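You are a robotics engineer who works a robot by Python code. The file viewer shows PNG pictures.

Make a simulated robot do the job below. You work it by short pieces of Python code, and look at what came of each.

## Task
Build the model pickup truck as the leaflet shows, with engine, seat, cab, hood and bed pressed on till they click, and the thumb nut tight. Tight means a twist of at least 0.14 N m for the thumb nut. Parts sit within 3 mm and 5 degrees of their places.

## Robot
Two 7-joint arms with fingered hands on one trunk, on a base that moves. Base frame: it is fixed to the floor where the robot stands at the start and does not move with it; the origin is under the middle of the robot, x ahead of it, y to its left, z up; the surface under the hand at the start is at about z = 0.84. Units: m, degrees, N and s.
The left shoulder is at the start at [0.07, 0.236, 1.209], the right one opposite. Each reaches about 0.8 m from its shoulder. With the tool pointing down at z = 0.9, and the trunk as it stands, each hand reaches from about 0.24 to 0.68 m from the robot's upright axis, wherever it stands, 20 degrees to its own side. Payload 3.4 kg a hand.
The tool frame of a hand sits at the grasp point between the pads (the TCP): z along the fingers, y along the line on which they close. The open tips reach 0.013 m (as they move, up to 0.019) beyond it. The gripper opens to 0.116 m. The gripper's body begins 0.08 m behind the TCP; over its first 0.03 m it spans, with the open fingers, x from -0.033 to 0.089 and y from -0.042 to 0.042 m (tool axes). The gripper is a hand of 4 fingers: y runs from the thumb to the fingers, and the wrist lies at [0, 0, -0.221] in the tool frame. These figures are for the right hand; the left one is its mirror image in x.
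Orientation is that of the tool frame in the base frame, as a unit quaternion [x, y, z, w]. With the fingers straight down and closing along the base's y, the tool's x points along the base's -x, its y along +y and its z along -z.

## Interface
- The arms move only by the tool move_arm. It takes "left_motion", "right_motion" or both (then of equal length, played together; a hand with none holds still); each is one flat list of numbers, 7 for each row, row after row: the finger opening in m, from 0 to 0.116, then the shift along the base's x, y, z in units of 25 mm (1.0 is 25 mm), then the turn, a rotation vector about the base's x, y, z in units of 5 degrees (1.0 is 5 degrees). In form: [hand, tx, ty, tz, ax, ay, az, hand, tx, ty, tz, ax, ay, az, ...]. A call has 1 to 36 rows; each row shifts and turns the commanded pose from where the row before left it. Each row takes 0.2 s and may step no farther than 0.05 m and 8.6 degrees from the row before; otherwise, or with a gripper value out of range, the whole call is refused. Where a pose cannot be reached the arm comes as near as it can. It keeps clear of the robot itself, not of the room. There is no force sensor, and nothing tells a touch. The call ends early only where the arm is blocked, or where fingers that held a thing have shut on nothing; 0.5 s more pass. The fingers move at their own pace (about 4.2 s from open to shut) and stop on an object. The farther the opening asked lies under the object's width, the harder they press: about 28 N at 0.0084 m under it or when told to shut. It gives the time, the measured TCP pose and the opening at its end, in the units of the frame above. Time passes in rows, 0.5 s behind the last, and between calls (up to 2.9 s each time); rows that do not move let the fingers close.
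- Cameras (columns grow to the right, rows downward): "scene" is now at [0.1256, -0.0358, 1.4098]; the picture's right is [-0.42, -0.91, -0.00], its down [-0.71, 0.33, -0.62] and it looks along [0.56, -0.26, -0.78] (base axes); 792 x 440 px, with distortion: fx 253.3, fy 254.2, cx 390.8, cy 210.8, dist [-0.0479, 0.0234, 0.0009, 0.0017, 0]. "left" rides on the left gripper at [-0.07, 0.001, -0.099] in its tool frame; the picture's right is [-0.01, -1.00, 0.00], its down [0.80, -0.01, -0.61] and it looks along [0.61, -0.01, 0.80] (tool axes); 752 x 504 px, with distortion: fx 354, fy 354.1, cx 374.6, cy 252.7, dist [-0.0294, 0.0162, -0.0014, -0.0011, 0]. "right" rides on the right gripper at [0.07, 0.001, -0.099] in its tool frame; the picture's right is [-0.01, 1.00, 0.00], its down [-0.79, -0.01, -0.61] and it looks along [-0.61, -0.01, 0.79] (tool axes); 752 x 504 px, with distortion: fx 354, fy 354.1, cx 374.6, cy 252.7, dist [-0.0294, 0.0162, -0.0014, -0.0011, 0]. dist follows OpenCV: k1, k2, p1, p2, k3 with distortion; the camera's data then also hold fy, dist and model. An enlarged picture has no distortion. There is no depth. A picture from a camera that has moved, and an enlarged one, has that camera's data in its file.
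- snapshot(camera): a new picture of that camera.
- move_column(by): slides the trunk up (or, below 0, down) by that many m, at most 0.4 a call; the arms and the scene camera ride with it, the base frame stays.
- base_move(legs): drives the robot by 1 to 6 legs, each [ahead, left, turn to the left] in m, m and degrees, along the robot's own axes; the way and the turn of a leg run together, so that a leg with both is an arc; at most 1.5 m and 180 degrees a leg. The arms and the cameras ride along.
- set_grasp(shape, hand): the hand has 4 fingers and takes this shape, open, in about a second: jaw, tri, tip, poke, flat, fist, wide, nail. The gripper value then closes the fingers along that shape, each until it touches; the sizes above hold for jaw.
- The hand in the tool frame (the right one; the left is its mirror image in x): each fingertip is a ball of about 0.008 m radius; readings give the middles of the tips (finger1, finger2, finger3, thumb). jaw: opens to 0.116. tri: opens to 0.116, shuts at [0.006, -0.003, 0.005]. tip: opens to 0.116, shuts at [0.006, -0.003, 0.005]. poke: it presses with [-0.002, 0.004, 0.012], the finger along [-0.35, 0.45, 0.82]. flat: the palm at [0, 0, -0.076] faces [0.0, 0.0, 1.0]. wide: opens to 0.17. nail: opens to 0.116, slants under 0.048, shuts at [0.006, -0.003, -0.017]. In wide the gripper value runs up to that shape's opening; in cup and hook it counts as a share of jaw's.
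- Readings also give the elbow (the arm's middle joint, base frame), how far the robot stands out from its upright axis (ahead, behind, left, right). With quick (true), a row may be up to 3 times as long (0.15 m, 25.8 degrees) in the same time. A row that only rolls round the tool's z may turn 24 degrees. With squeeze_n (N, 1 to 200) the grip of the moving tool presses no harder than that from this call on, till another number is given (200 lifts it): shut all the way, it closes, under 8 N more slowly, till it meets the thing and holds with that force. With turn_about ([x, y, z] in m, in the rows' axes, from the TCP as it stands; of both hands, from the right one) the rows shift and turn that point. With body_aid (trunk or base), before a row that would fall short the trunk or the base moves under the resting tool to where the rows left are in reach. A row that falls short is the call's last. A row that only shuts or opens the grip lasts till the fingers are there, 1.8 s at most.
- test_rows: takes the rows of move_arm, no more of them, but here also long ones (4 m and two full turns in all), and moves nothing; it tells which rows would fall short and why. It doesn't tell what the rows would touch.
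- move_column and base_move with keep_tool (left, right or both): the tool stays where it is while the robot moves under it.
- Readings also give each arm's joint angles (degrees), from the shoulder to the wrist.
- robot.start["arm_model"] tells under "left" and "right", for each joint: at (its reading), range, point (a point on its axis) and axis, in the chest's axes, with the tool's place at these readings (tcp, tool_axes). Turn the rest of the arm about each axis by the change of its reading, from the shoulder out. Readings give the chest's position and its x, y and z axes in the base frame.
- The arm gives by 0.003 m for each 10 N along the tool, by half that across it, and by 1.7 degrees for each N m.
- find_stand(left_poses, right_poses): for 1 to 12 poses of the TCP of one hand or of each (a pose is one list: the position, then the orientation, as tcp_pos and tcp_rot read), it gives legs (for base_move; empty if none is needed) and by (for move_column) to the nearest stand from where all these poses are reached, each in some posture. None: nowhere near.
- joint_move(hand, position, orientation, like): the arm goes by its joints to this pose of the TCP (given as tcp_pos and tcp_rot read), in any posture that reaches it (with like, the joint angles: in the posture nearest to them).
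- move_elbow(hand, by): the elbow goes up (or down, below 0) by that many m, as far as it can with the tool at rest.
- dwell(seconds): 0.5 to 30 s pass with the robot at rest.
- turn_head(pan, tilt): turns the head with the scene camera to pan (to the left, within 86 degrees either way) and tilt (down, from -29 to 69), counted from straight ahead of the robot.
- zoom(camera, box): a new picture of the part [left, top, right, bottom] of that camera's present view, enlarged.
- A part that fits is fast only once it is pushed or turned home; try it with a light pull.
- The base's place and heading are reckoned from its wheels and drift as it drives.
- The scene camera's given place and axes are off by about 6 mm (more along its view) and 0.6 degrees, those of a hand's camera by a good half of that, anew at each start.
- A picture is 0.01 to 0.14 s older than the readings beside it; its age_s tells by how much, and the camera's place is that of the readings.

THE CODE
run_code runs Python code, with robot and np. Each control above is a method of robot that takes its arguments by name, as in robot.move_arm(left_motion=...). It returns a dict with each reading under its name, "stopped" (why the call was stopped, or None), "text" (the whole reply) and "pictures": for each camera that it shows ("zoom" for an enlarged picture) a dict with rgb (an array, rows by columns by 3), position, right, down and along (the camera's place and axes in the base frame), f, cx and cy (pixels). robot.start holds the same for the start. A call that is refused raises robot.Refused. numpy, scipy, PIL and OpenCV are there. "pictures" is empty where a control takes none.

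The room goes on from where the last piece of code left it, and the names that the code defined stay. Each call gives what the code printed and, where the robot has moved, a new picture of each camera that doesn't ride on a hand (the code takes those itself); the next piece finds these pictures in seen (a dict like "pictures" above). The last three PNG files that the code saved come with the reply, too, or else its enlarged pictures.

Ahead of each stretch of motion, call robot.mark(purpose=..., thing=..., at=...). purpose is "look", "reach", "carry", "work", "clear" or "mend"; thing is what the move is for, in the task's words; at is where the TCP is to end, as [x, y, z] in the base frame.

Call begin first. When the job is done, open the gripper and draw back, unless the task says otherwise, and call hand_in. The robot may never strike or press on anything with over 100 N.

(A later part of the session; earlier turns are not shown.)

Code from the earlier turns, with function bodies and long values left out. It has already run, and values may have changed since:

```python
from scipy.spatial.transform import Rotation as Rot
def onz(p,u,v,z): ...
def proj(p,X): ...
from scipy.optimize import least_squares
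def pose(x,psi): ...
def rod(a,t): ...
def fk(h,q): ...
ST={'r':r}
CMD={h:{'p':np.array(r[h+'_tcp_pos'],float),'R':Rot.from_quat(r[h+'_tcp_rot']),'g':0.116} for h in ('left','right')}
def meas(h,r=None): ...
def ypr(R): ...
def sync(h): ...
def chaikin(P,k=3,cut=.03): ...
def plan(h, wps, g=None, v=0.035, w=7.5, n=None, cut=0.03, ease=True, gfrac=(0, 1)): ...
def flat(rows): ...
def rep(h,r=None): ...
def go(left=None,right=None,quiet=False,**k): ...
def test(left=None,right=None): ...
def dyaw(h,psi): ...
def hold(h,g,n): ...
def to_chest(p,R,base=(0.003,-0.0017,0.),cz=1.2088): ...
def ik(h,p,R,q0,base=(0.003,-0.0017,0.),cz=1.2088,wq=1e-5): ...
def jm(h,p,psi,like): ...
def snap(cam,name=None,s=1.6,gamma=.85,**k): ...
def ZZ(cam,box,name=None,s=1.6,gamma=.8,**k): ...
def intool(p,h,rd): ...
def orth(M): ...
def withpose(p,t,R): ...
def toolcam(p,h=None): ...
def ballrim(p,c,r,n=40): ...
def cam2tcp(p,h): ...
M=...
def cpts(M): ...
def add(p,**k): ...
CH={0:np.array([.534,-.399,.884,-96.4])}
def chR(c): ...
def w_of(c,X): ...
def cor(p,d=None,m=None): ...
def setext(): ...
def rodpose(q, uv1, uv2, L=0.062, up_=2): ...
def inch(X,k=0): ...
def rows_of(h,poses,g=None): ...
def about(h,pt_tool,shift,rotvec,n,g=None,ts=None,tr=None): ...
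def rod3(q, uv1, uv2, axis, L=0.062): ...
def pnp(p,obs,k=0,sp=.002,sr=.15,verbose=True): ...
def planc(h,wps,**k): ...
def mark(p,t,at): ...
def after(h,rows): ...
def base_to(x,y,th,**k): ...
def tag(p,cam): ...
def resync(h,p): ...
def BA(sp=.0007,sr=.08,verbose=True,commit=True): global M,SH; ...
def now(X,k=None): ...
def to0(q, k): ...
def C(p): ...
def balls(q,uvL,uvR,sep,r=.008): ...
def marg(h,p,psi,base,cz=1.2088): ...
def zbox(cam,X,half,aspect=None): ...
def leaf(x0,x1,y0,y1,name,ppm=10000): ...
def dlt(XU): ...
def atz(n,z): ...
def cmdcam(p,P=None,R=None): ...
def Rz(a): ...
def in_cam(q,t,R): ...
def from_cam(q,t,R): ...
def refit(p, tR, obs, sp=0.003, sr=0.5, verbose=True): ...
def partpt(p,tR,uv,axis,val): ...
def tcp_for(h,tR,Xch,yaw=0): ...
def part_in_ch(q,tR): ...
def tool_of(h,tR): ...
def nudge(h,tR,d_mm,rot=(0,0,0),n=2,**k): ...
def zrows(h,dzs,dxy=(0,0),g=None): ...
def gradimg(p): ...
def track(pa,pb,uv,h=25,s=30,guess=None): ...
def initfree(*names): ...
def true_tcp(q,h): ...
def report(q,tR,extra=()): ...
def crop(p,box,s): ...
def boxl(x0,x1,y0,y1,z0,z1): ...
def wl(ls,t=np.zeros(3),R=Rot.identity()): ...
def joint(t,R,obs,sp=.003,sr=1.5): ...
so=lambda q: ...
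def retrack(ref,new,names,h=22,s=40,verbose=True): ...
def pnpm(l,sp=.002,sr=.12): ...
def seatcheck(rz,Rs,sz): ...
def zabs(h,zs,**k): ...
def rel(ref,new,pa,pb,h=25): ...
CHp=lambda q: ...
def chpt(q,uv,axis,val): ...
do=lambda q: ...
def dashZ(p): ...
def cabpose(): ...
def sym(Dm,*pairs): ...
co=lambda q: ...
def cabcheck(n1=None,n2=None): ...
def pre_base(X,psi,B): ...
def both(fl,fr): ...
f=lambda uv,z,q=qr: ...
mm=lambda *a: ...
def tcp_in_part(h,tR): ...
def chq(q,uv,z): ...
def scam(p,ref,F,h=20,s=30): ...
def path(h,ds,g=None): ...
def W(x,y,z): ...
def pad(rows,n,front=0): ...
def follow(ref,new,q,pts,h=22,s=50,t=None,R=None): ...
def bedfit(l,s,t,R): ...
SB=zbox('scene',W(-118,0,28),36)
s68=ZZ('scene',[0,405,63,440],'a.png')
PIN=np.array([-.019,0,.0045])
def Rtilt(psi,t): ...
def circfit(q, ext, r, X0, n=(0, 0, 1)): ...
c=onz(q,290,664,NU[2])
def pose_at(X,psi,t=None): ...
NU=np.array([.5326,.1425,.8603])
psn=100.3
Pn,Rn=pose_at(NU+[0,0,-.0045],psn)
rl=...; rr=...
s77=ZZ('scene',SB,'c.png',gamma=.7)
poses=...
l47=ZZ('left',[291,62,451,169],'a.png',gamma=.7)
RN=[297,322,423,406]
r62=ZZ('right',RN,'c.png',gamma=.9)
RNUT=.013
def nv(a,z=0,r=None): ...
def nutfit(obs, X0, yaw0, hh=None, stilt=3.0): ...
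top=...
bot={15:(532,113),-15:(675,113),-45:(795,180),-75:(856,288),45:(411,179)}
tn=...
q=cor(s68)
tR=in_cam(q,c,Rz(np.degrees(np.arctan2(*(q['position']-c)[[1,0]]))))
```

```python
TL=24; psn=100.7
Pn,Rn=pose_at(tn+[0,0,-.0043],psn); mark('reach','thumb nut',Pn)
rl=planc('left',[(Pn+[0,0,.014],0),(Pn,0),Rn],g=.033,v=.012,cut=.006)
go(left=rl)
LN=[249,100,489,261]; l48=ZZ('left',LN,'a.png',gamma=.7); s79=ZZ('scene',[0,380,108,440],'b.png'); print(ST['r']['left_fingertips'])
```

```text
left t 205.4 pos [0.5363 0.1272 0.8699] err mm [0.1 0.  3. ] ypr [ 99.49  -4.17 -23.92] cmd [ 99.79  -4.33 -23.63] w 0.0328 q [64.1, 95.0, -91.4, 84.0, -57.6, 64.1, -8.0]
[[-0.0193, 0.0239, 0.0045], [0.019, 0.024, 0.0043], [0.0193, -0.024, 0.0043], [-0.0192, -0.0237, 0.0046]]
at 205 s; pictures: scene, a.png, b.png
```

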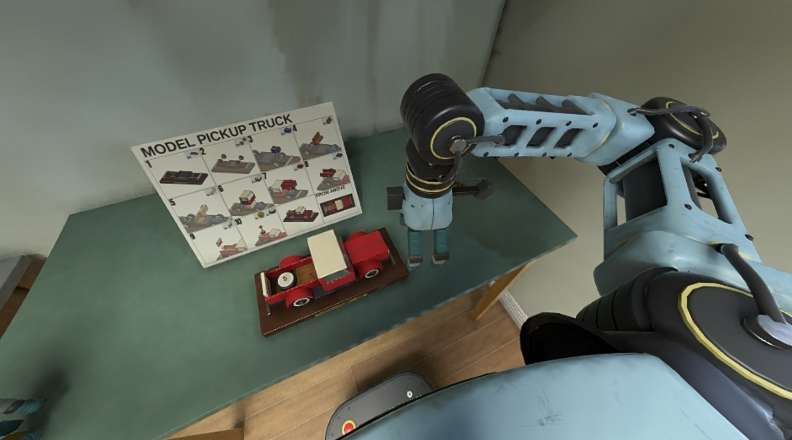

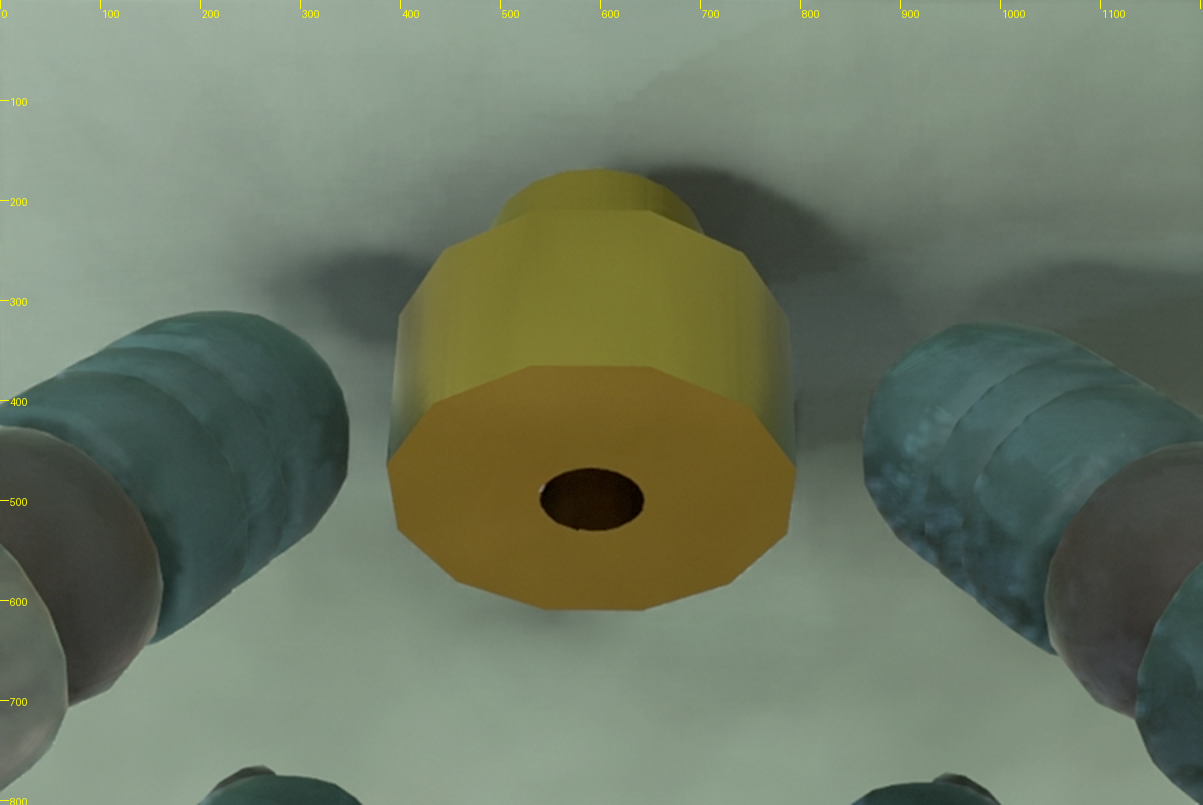

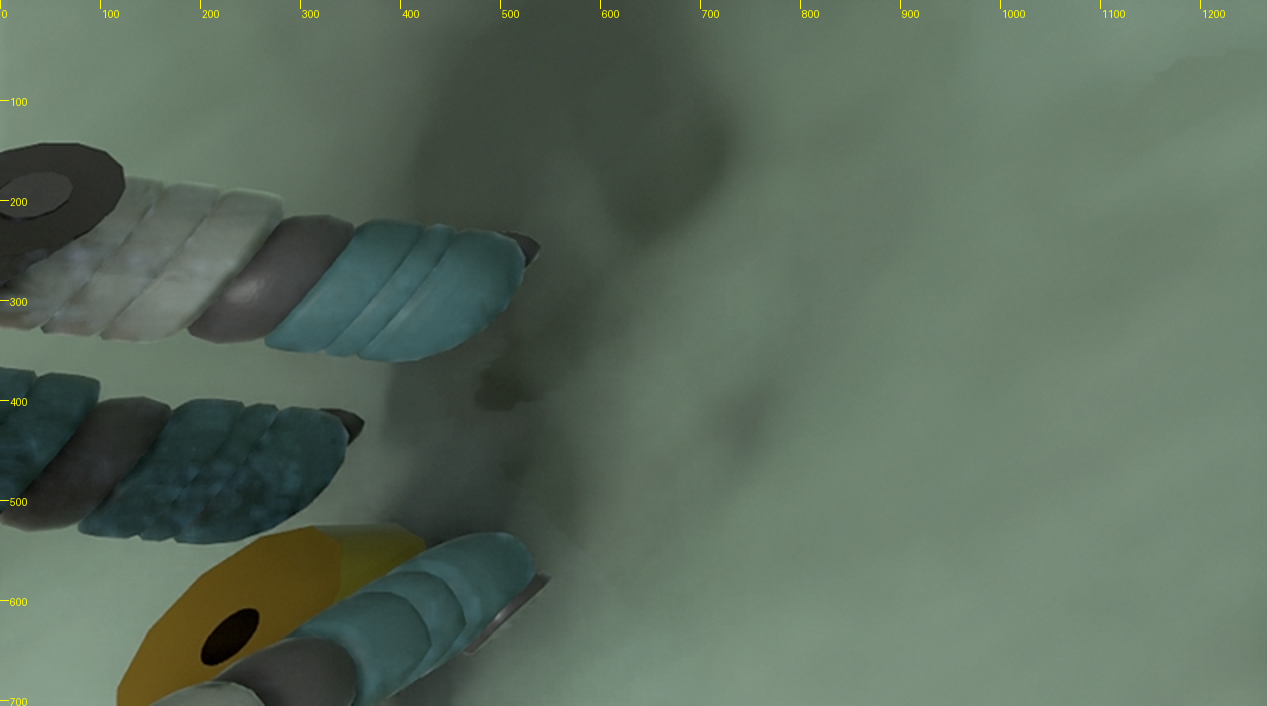

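```python
top=[(531,365),(651,367),(752,407),(797,469),(787,533),(730,583),(643,610),(544,609),(458,581),(398,529),(387,463),(433,404)]
bot={15:(534,209),-15:(650,211),-45:(743,253),-75:(789,321),45:(444,250),75:(399,316)}
def nobs(q,top,bot): return [(q,15-30*i,0,uv) for i,uv in enumerate(top) if uv]+[(q,a,1,uv) for a,uv in bot.items()]
q=cmdcam(l48); tn,Rn_=nutfit(nobs(q,top,bot),tn,psn)
d=CMD['left']['p']+CMD['left']['R'].apply(PIN)-tn; print('pinch rel. nut top',Rz(-psn).apply(d)*1e3)
tR=in_cam(q,tn,Rn_); print('boss',[partpt(l48,tR,(597,168),2,-z)*1e3 for z in(.02,.021,.022)],[partpt(l48,tR,(704,232),2,-z)*1e3 for z in(.02,.021,.022)])
```

```text
nut [0.533  0.1424 0.8587] ch [-543.13  -64.01  -28.29] tilt(rx,ry) [0.51 0.18] yaw 100.7 hh 11.91 rms 0.92
pinch rel. nut top [-0.0155 -0.3098 -3.633 ]
boss [array([  8.2486,  -0.1069, -20.    ]), array([  7.3056,  -0.0927, -21.    ]), array([  6.3627,  -0.0785, -22.    ])] [array([  2.7904,  -7.2245, -20.    ]), array([  1.7843,  -7.2926, -21.    ]), array([  0.7783,  -7.3606, -22.    ])]
at 205 s; pictures: none, as the robot has not moved
```

```python
go(left=hold('left',.016,2),squeeze_n=15)
l49=ZZ('left',LN,'a.png',gamma=.7); L13=snap('left','b.png'); print(ST['r']['left_fingertips'])
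```

```text
left t 207.1 pos [0.5363 0.1273 0.8698] err mm [0.1 0.1 2.9] ypr [ 99.51  -4.09 -23.84] cmd [ 99.79  -4.33 -23.63] w 0.0179 q [64.1, 95.0, -91.4, 84.1, -57.6, 64.0, -8.0]
[[-0.0182, 0.0177, 0.005], [0.0192, 0.0062, 0.0009], [0.0186, -0.0067, -0.0002], [-0.0199, -0.0159, 0.0041]]
at 207 s; pictures: scene, a.png, b.png
```

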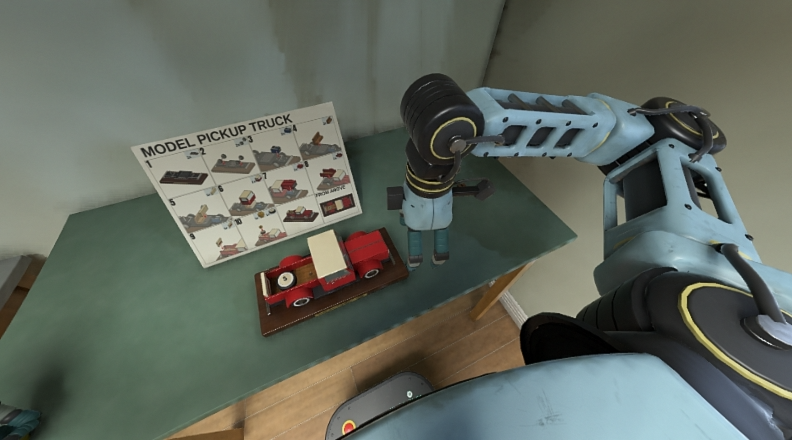

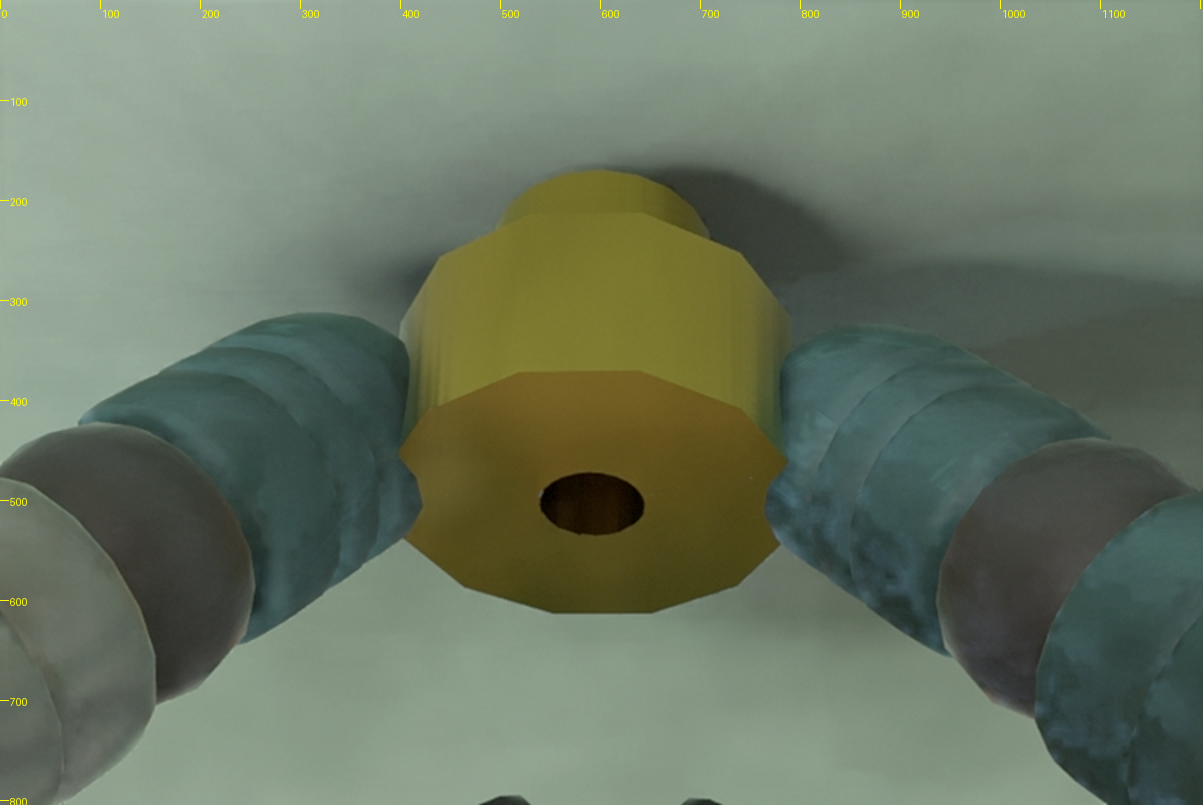

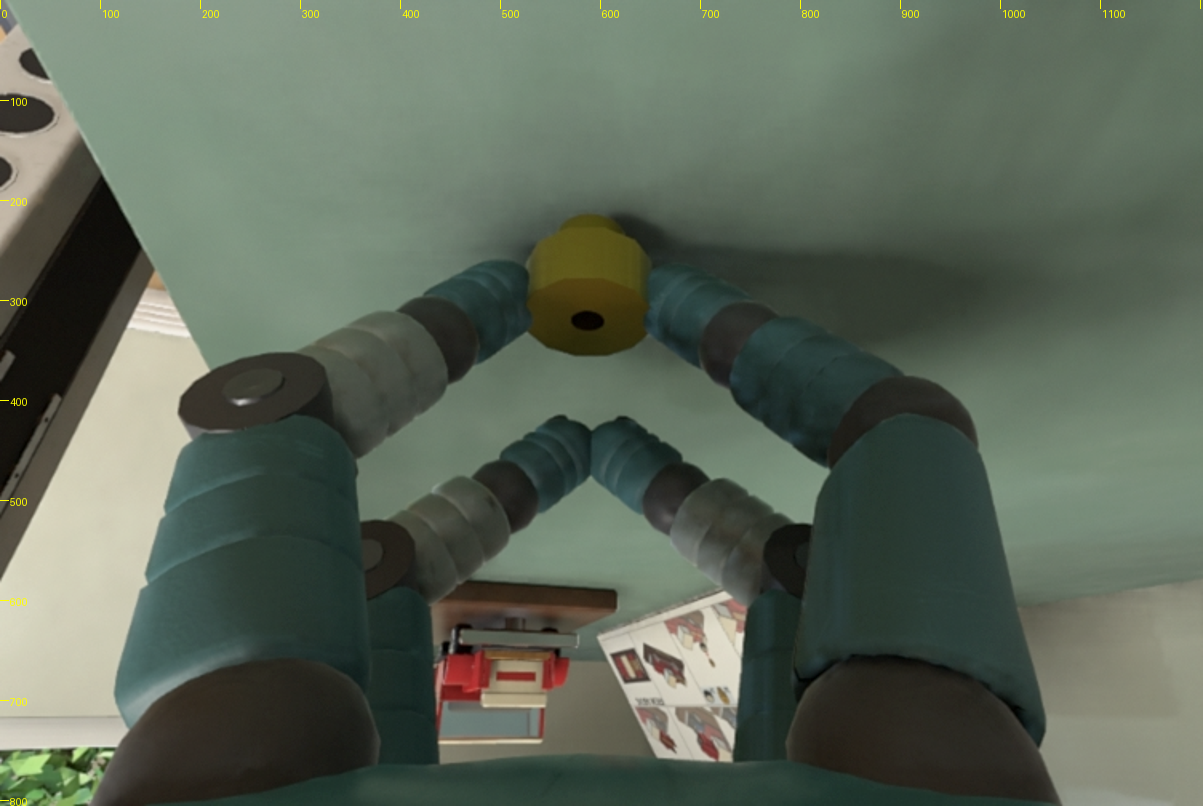

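```python
top=[(519,373),(640,371),(742,408),None,None,(738,586),(652,614),(553,613),(465,587),None,None,None]
bot={15:(526,213),-15:(640,212),-45:(741,252),45:(440,257)}
q=cmdcam(l49); tn,Rn_=nutfit(nobs(q,top,bot)+[(q,None,0,(592,504))],tn,psn,hh=.012)
tRn=in_cam(q,tn,Rn_); NT=tool_of('left',tRn); print(NT*1e3)
STUD=W(M['studx']*1e3,0,0)
def nut_pose(ztop,psi,dxy=(0,0)):
    R=Rtilt(psi,TL); return W(M['studx']*1e3+dxy[0],dxy[1],ztop)-R.apply(NT),R
Ps,Rs=nut_pose(58.5,160)
pl=CMD['left']['p'].copy(); dy=160-psn
rl=planc('left',[(pl+[0,0,.04],0),(np.r_[Ps[0],-.18,Ps[2]+.04],dy*.8),(Ps+[0,.005,.04],dy),(Ps,dy),Rs],v=.033,cut=.02)
test(rl); b=pl+np.cumsum(rl[:,1:4],0)*.025; print((inch(b,4)*1e3).round(0).tolist())
```

```text
nut [0.5329 0.1428 0.8593] ch [-543.51  -64.13  -27.6 ] tilt(rx,ry) [ 1.06 -0.6 ] yaw 103.74 hh 12.0 rms 0.96
[-17.6226   0.3182   0.3881]
every row is in reach
left fingertips at the last pose, as now bent (base frame): [[0.541, -0.327, 0.942], [0.576, -0.327, 0.961], [0.58, -0.315, 0.962], [0.553, -0.294, 0.943]]
[[-528.0, -59.0, -10.0], [-524.0, -58.0, 12.0], [-497.0, -53.0, 28.0], [-467.0, -47.0, 37.0], [-437.0, -41.0, 46.0], [-407.0, -35.0, 54.0], [-377.0, -29.0, 63.0], [-347.0, -23.0, 72.0], [-317.0, -18.0, 80.0], [-287.0, -12.0, 89.0], [-256.0, -6.0, 97.0], [-226.0, -0.0, 103.0], [-194.0, 4.0, 106.0], [-163.0, 8.0, 106.0], [-131.0, 11.0, 105.0], [-101.0, 15.0, 97.0], [-93.0, 15.0, 76.0], [-92.0, 16.0, 66.0]]
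at 207 s; pictures: scene
```

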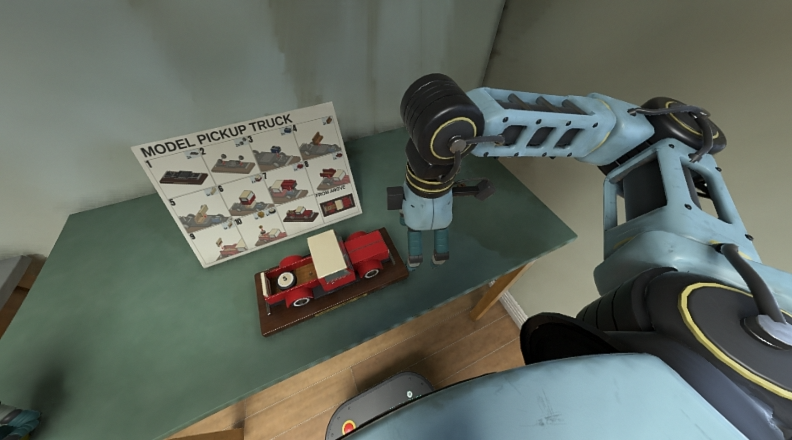

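```python
mark('carry','thumb nut',nut_pose(54,160)[0])
go(left=rl)
LN2=[209,50,529,264]; l50=ZZ('left',LN2,'a.png',gamma=.7); r63=ZZ('right',RN,'b.png',gamma=.8); s80=ZZ('scene',SB,'c.png',gamma=.7)
```

```text
left t 212.3 pos [ 0.5629 -0.3152  0.9539] err mm [ 2.1 -0.3  0.9] ypr [157.8  -22.66  -9.03] cmd [158.28 -22.47  -8.66] w 0.017 q [72.0, 41.3, -83.3, 126.9, -127.0, 85.4, 160.2]
at 212 s; pictures: scene, a.png, b.png, c.png
```

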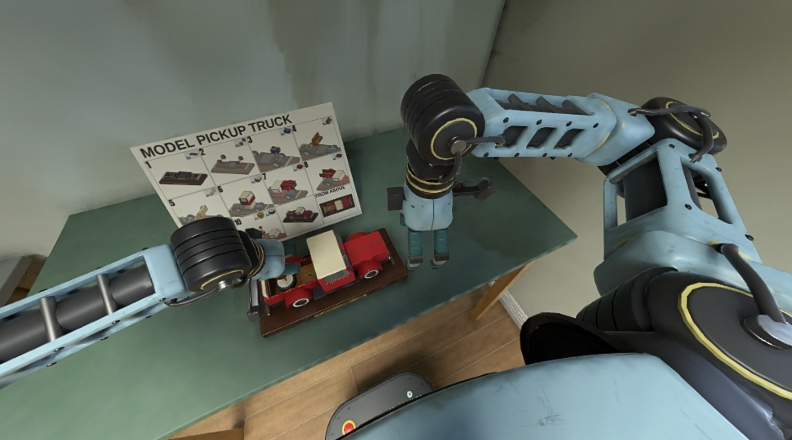

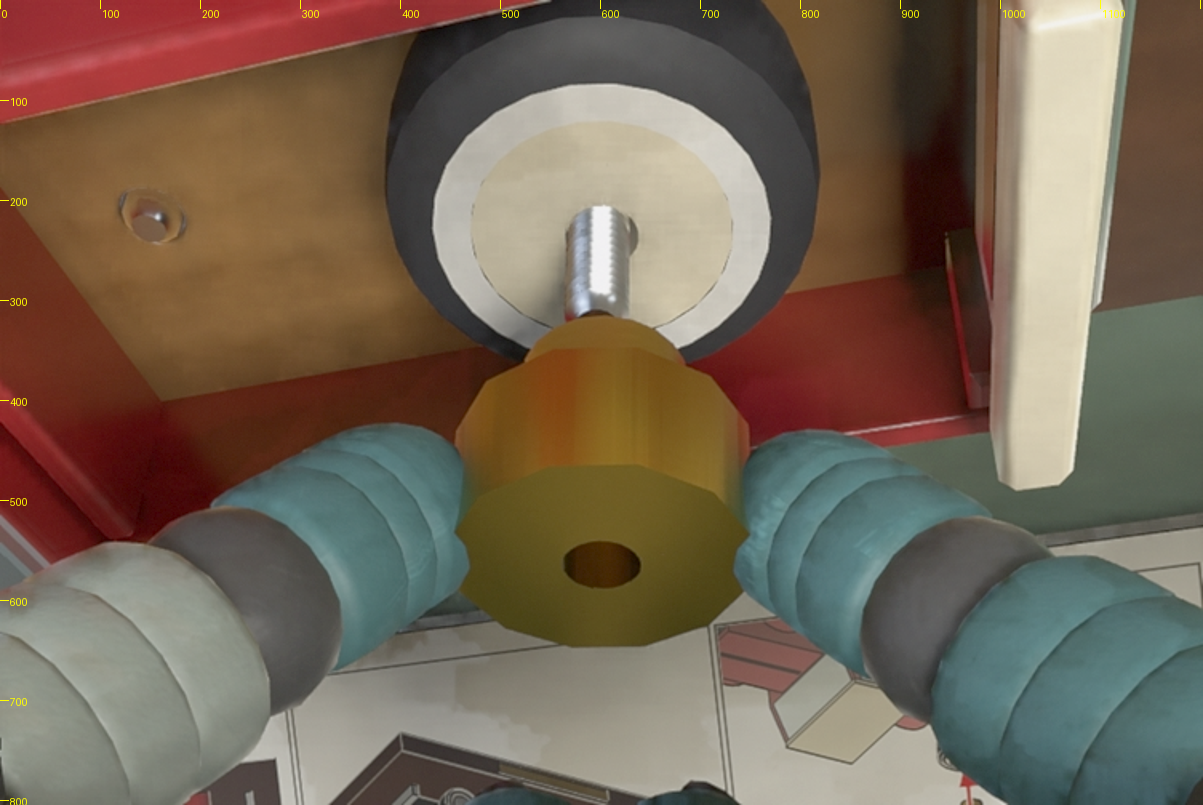

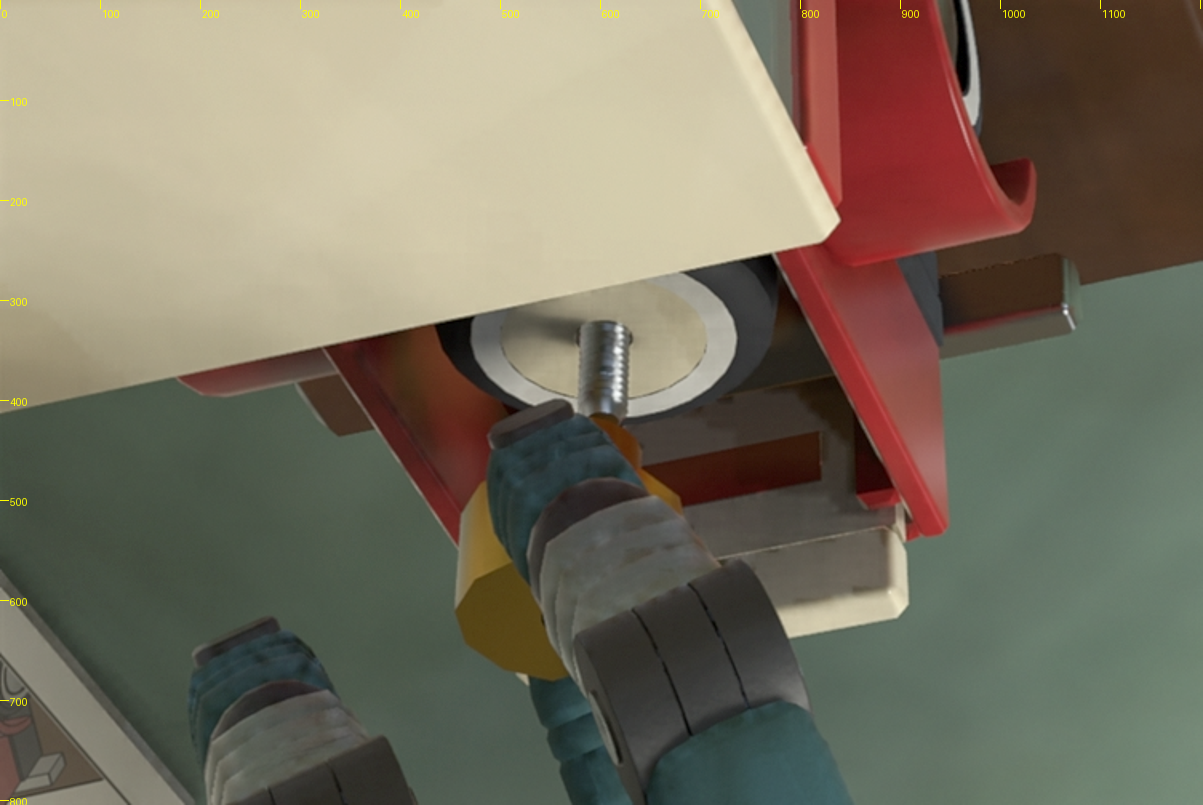

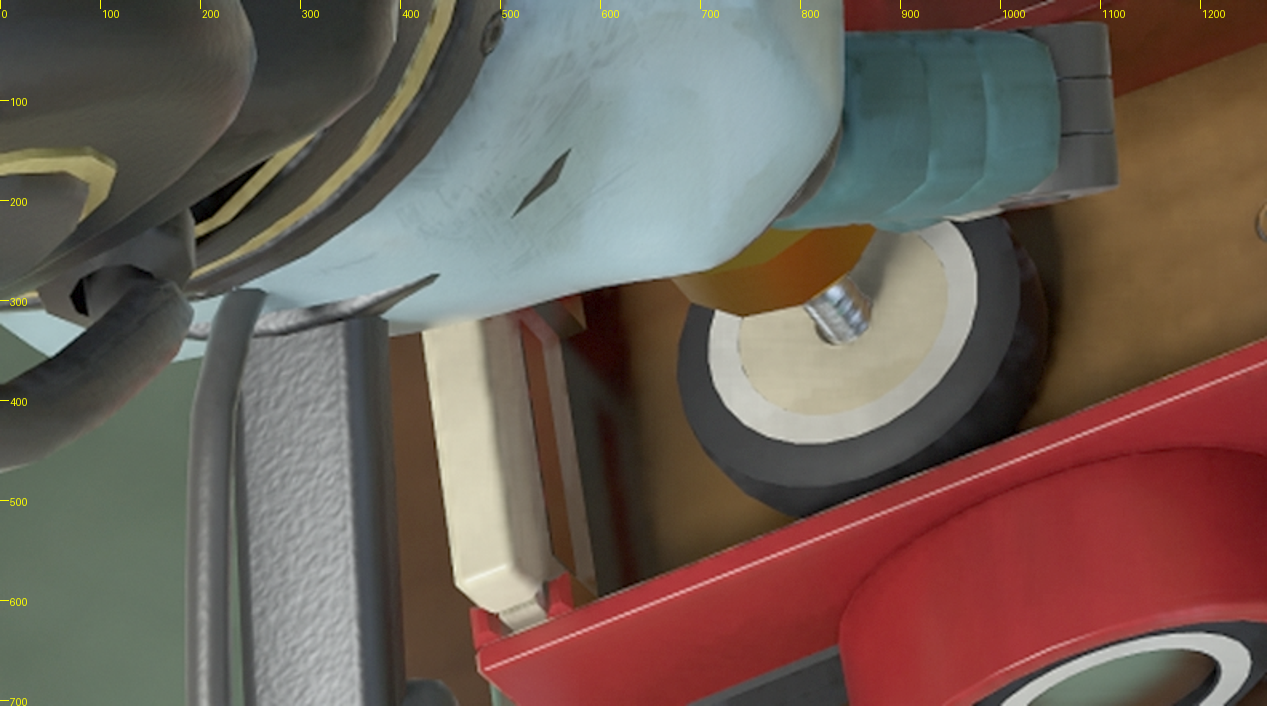

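```python
SX=M['studx']*1e3
q62=pnpm([(r62,{'stud':(597,413),tuple(mm(SX,0,22)):(600,331)})])[0]
RT3={chq(q62,uv,z):uv for uv,z in (((828,218),70),((1068,318),-3),((1025,160),2),((938,524),28))}
qr=scam(r63,r62,RT3)
ql=pnpm([(l50,{tuple(mm(SX,0,22)):(598.5,236),'bedpin':(151,225),tuple(mm(-33.6,26,6)):(161,401)})])[0]
print('ring',inch(circfit(ql,(433,771,84,365),.016,W(SX,0,22))[0],4)*1e3, chpt(ql,(602,84),2,.022),chpt(ql,(433,220),2,.022),chpt(ql,(771,222),2,.022))
top=[(556,465),(642,464),(715,490),None,None,(705,626),(643,647),(572,647),(508,628),None,None,(486,493)]
bot={15:(559,349),-15:(640,348),-45:(713,377),45:(486,381)}
ol=nobs(ql,top,bot)+[(ql,None,0,(602.5,565))]
orr=[(qr,165,0,(455,609)),(qr,135,0,(468,583)),(qr,195,0,(465,644)),(qr,225,0,(502,670)),(qr,255,0,(555,680)),(qr,165,1,(461,514)),(qr,15,1,(679,496)),(qr,45,1,(643,468))]
for o in (ol,ol+orr):
    t,R=nutfit(o,W(SX,0,58.5),162,hh=.012); print('  bottom',inch(t+R.apply([0,0,-.021]),4)*1e3)
```

```text
pnp [-0.09 -1.06 -0.29] [-0.03  0.01 -0.01] res [-0.1  1.1  0.  -1.2]
[6.7 7.6] 0.99;[4.  5.5] 0.96;[4.2 6. ] 0.96;[4.3 5.3] 0.99;
pnp [-0.23  0.09 -0.43] [-0.08  0.04  0.02] res [-0.1  0.3 -0.2 -0.2  0.2 -0.1  0.  -0.1]

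pnp [ 3.6  -1.23 -0.21] [0.06 0.03 0.44] res [-0.5 -0.1 -7.9  1.  10.  -0.9]
ring [-95.5518   0.8541  21.6531] [-99.26 -14.99  22.  ] [-80.72  -5.02  22.  ] [-111.49    1.91   22.  ]
nut [ 0.5501 -0.3104  0.944 ] ch [-95.23   4.36  57.05] tilt(rx,ry) [-0.72 -0.29] yaw 161.91 hh 12.0 rms 1.53
  bottom [-94.9771   4.4942  36.0513]
nut [ 0.5488 -0.3099  0.9452] ch [-95.58   3.09  58.26] tilt(rx,ry) [-0.51 -0.43] yaw 162.22 hh 12.0 rms 2.59
  bottom [-95.4155   3.2714  37.2639]
at 212 s; pictures: none, as the robot has not moved
```

```python
q77=pnpm([(s77,{'stud':(820,267)})])[0]; WC=inch(onz(q77,849.7,308.3,W(0,0,22)[2]),4); print('wheel centre',WC*1e3, inch(circfit(q77,(715,985,184,433),.016,W(SX,0,22))[0],4)*1e3)
def lcam(p,ext,pts={},sp=.003,sr=.12,r=.016):
    th=np.linspace(0,2*np.pi,721); ring=w_of(CH[4],WC+r*np.c_[np.cos(th),np.sin(th),0*th]); D=cpts(M); m=[e is not None for e in ext]; e0=np.array([e for e in ext if e is not None],float)
    def f(d):
        q=cor(p,d); u=proj(q,ring); e=np.array([u[:,0].min(),u[:,0].max(),u[:,1].min(),u[:,1].max()])[m]-e0
        return np.r_[e,np.ravel([proj(q,w_of(CH[4],D[n] if isinstance(n,str) else n))[0]-uv for n,uv in pts.items()]),d[:3]/sp,d[3:]/np.radians(sr)]
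    s=least_squares(f,np.zeros(6),x_scale=1e-3); print('lcam',(s.x[:3]*1e3).round(2),np.degrees(s.x[3:]).round(2),s.fun[:-6].round(1)); return cor(p,s.x)
ql=lcam(l50,(433,771,84,None),{'bedpin':(151,225)})
ol=nobs(ql,top,bot)+[(ql,None,0,(602.5,565))]
for o in (ol,ol+orr):
    t,R=nutfit(o,W(SX,0,58.5),162,hh=.012); print('  bottom',inch(t+R.apply([0,0,-.021]),4)*1e3)
print([(a,l,(proj(q,t+R.apply(nv(a,-.012*l)))[0]-uv).round(1)) for q,a,l,uv in orr])
print(proj(ql,[W(SX,0,22),W(SX,0,30)]))
```

```text
pnp [0.08 0.02 0.06] [ 0. -0.  0.] res [-0. -0.]
wheel centre [-95.5773  -0.1411  22.    ] [-94.8398  -1.3964  24.6133]
lcam [ 2.18 -0.21  0.52] [-0.23 -0.12  0.27] [ 0.3 -0.7 -2.   0.4  2.6]
nut [ 0.5487 -0.3099  0.9451] ch [-95.51   2.99  58.17] tilt(rx,ry) [-1.01 -0.44] yaw 161.75 hh 12.0 rms 1.53
  bottom [-95.1558   3.1953  37.1785]
nut [ 0.5487 -0.3099  0.9453] ch [-95.55   2.98  58.31] tilt(rx,ry) [-0.89 -0.83] yaw 161.99 hh 12.0 rms 2.34
  bottom [-95.2538   3.3188  37.3163]
[(165, 0, array([0.6, 0.2])), (135, 0, array([ 8.6, -5. ])), (195, 0, array([ 0.8, -2.5])), (225, 0, array([ 1.6, -3.6])), (255, 0, array([ 3.6, -2.2])), (165, 1, array([-0.6, -0.8])), (15, 1, array([-1.5, -1.8])), (45, 1, array([-1.7, -0.3]))]
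[[600.0218 238.5228]
 [598.6842 298.5997]]
at 212 s; pictures: none, as the robot has not moved
```

```python
go(left=path('left',[(0,-2,-.6),(0,-3.1,-1.5)]))
l51=ZZ('left',LN2,'a.png',gamma=.7); r64=ZZ('right',RN,'b.png',gamma=.8)
qr=scam(r64,r62,RT3)
orr0=[o for o in orr if o[1]!=135]
def trk(ref,new,q,obs,h=16,s=45):
    out=[]
    for _,a,l,uv in obs:
        u,sc=track(ref,new,uv,h,s); print((u-uv).round(1),round(sc,2),end=';')
        if sc>.75: out.append((q,a,l,u))
    print(); return out
o2=trk(r63,r64,qr,orr0)
print([track(l50,l51,uv,25,50) for uv in ((433,220),(771,222),(602,84),(151,225),(602,565))])
```

```text
left t 213.4 pos [ 0.5597 -0.3149  0.952 ] err mm [ 1.9 -0.4  0.5] ypr [157.8  -22.66  -9.03] cmd [158.28 -22.47  -8.66] w 0.0173 q [71.8, 41.6, -83.5, 127.5, -127.3, 85.5, 160.6]
[7.1 7.9] 0.99;[3.9 5.4] 0.97;[4.7 6.1] 0.96;[4.9 5.6] 0.99;
pnp [-0.27  0.09 -0.54] [-0.07  0.04  0.02] res [-0.   0.3  0.2 -0.1  0.1 -0.1 -0.2 -0.3]
[ 28.9 -11.7] 0.96;[ 27.7 -13.8] 0.86;[23.6 14.1] 0.76;[ 31.8 -14.8] 0.92;[ 28.  -12.1] 0.84;[ 25.7 -14.7] 0.72;[34.4 -7.1] 0.84;
[(array([437.067 , 257.6054]), 0.9794027805328369), (array([769.2708, 259.2607]), 0.9774695038795471), (array([604.538 , 127.7732]), 0.9800282120704651), (array([158.523 , 257.2492]), 0.9487718343734741), (array([601.1984, 565.3873]), 0.8660925030708313)]
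at 213 s; pictures: scene, a.png, b.png
```

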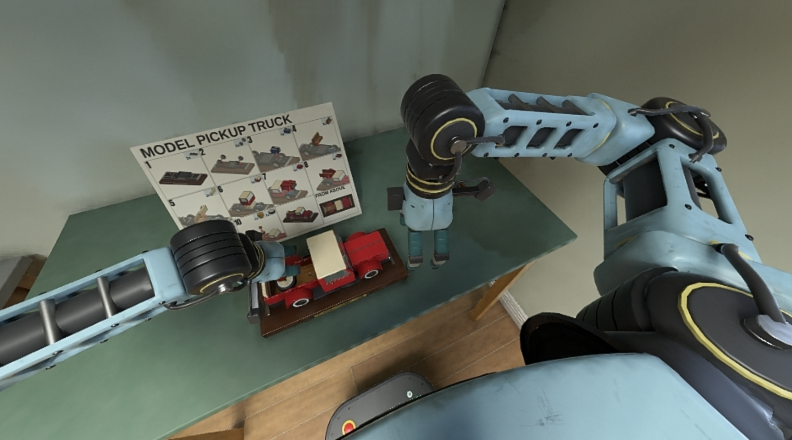

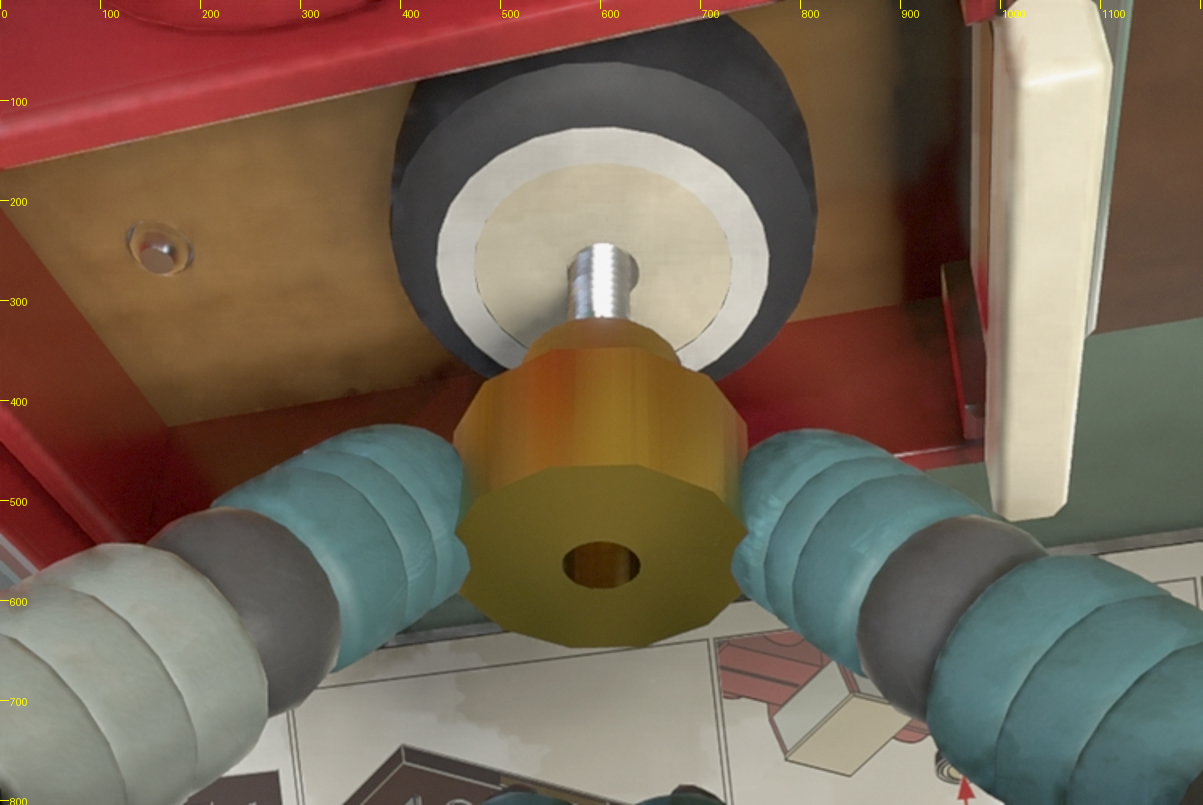

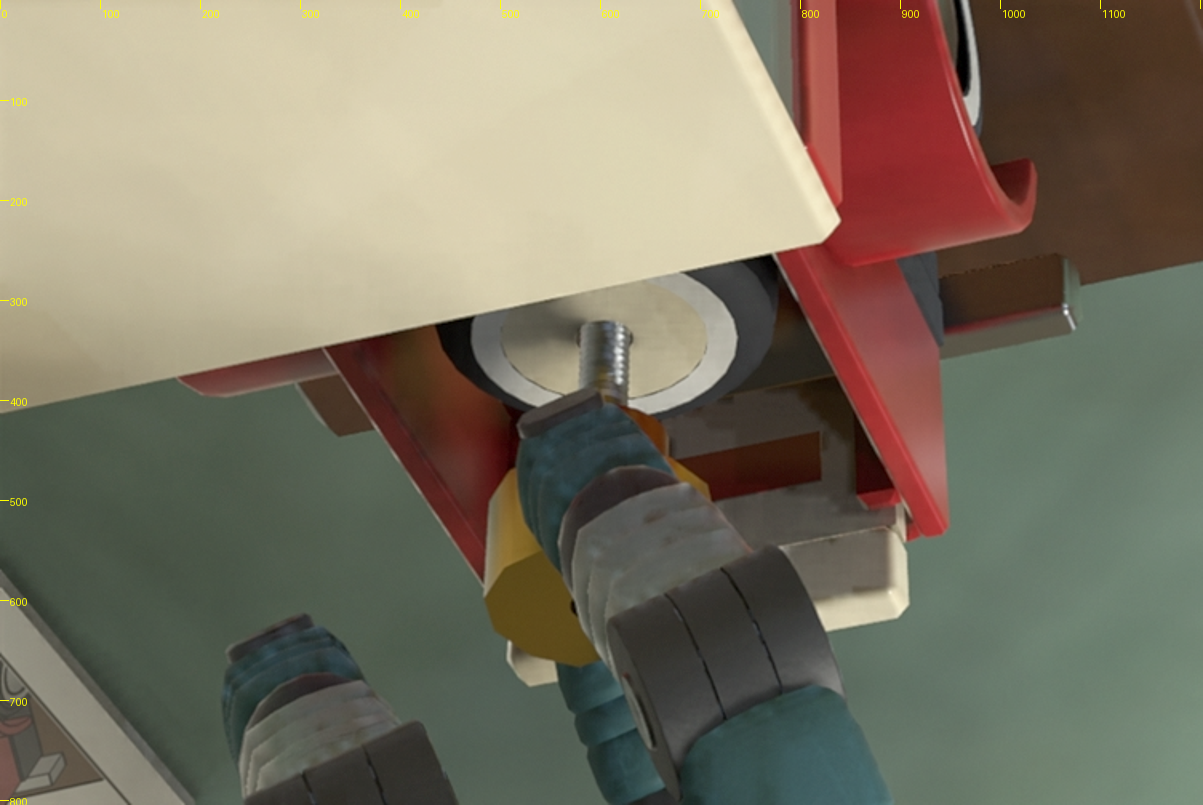

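```python
ql=lcam(l51,(437,769.3,127.8,None),{'bedpin':(158.5,257.2)})
ol=[(ql,a,l,np.array(uv)+[-1.3,.4]) for _,a,l,uv in nobs(ql,top,bot)+[(ql,None,0,(602.5,565))]]
o2=[(qr,165,0,(484,597)),(qr,195,0,(493,630)),(qr,225,0,(531,656)),(qr,255,0,(585,666)),(qr,165,1,(489,502)),(qr,15,1,(707,483))]
for o in (ol,ol+o2):
    t,R=nutfit(o,W(SX,0,57),162,hh=.012); print('  bottom',inch(t+R.apply([0,0,-.021]),4)*1e3)
print('cmd nut',inch(CMD['left']['p']+CMD['left']['R'].apply(NT),4)*1e3, tool_of('left',in_cam(ql,t,R))*1e3)
```

```text
lcam [ 0.42 -0.65  0.73] [-0.25 -0.12  0.29] [ 0.1 -0.6 -2.2  0.5  2.8]
nut [ 0.5458 -0.3091  0.9437] ch [-95.99  -0.06  56.78] tilt(rx,ry) [-1.06 -0.49] yaw 161.63 hh 12.0 rms 1.53
  bottom [-95.6234   0.1617  35.7866]
nut [ 0.5456 -0.309   0.944 ] ch [-96.05  -0.25  57.01] tilt(rx,ry) [-0.93 -0.82] yaw 161.74 hh 12.0 rms 1.59
  bottom [-95.747    0.0859  36.0173]
cmd nut [-95.3514  -3.1     57.    ] [-17.0639  -0.3524   1.942 ]
at 213 s; pictures: none, as the robot has not moved
```

```python
go(left=path('left',[(.35,0,-1.5),(.35,0,-3.2),(.35,0,-4.8)]))
l52=ZZ('left',LN2,'a.png',gamma=.7); r65=ZZ('right',RN,'b.png',gamma=.8)
print([track(l51,l52,uv,25,60) for uv in ((437,257.6),(769.3,259.3),(604.5,127.8),(158.5,257.2),(601.2,565.4))])
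rel(r64,r65,[(484,597),(493,630),(560,410)],[(1072,323),(943,530)])
```

```text
left t 214.7 pos [ 0.5589 -0.3157  0.9487] err mm [ 1.2 -0.8  2. ] ypr [157.8  -22.66  -9.03] cmd [158.28 -22.47  -8.66] w 0.0181 q [71.3, 41.5, -83.9, 127.3, -128.0, 85.1, 160.7]
[(array([438.8423, 288.8761]), 0.9856759905815125), (array([776.5468, 289.1852]), 0.9751222729682922), (array([610.6249, 159.668 ]), 0.9867995381355286), (array([155.8731, 284.2018]), 0.9564745426177979), (array([598.6339, 566.2466]), 0.8680722713470459)]
part [[22.7, 30.0], [0.8, -24.7], [-15.3, -30.0]] chassis [[-0.3, 0.2], [-0.4, 0.0]] diff [ 3.06 -8.33]
at 215 s; pictures: scene, a.png, b.png
```

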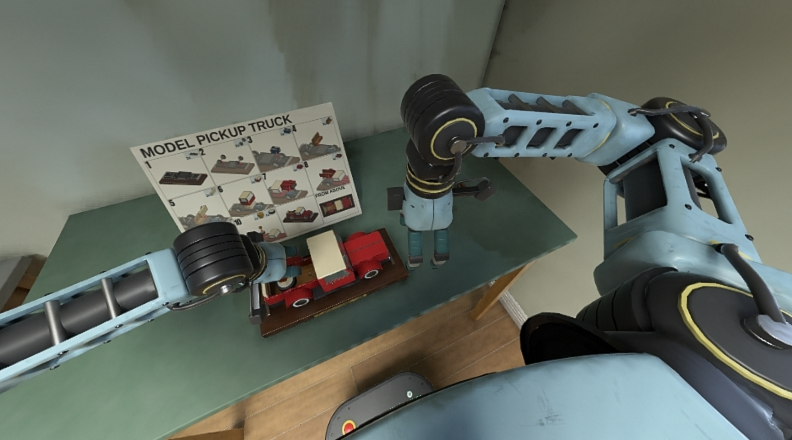

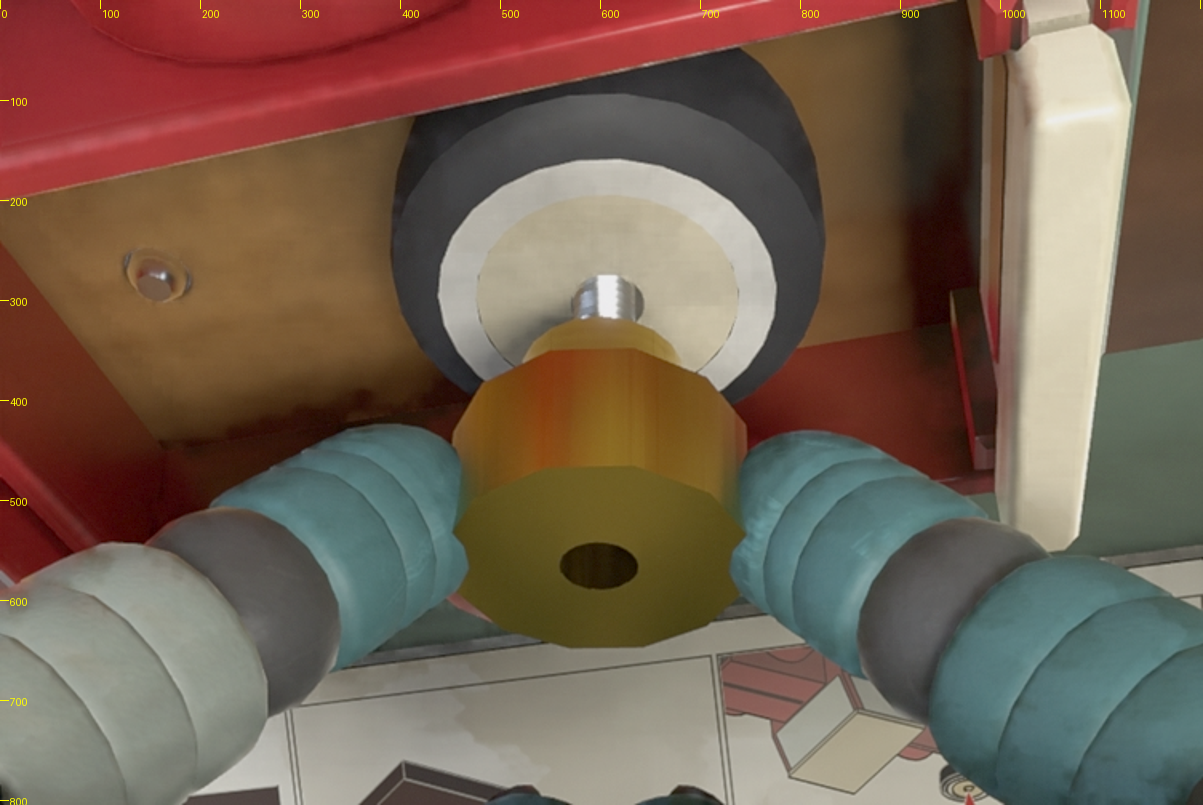

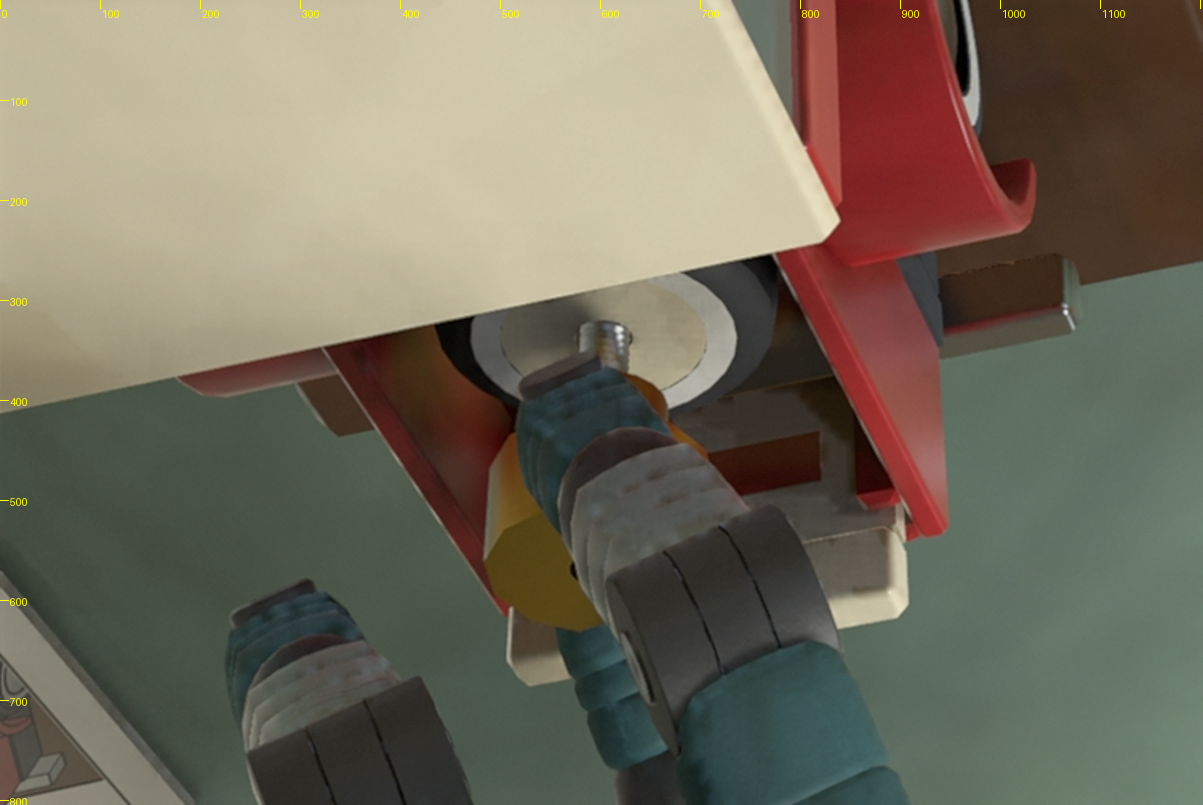

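```python
go(left=path('left',[(-.2,0,-1.5),(-.2,0,-3.0)]))
l53=ZZ('left',LN2,'a.png',gamma=.7); r66=ZZ('right',RN,'b.png',gamma=.8)
print([track(l52,l53,uv,25,60) for uv in ((438.8,288.9),(776.5,289.2),(610.6,159.7),(155.9,284.2),(598.6,566.2))])
print([track(r65,r66,uv,18,40)[0]-uv for uv in ((585,629),(560,372),(270,600),(1072,323))])
```

```text
left t 215.6 pos [ 0.5584 -0.3151  0.9448] err mm [ 0.7 -0.4  1.1] ypr [157.78 -22.77  -9.05] cmd [158.28 -22.47  -8.66] w 0.0175 q [70.9, 41.6, -84.2, 127.3, -128.6, 84.8, 160.7]
[(array([434.6323, 317.3485]), 0.9772528409957886), (array([774.6918, 317.7544]), 0.9817057847976685), (array([606.3852, 190.8199]), 0.9866653084754944), (array([150.5226, 309.2151]), 0.9577402472496033), (array([601.909 , 562.9243]), 0.9174190163612366)]
[array([  9.0988, -24.8481]), array([ 25.1666, -21.8166]), array([34.4122, 19.1775]), array([ 0.0001, -0.1479])]
at 216 s; pictures: scene, a.png, b.png
```

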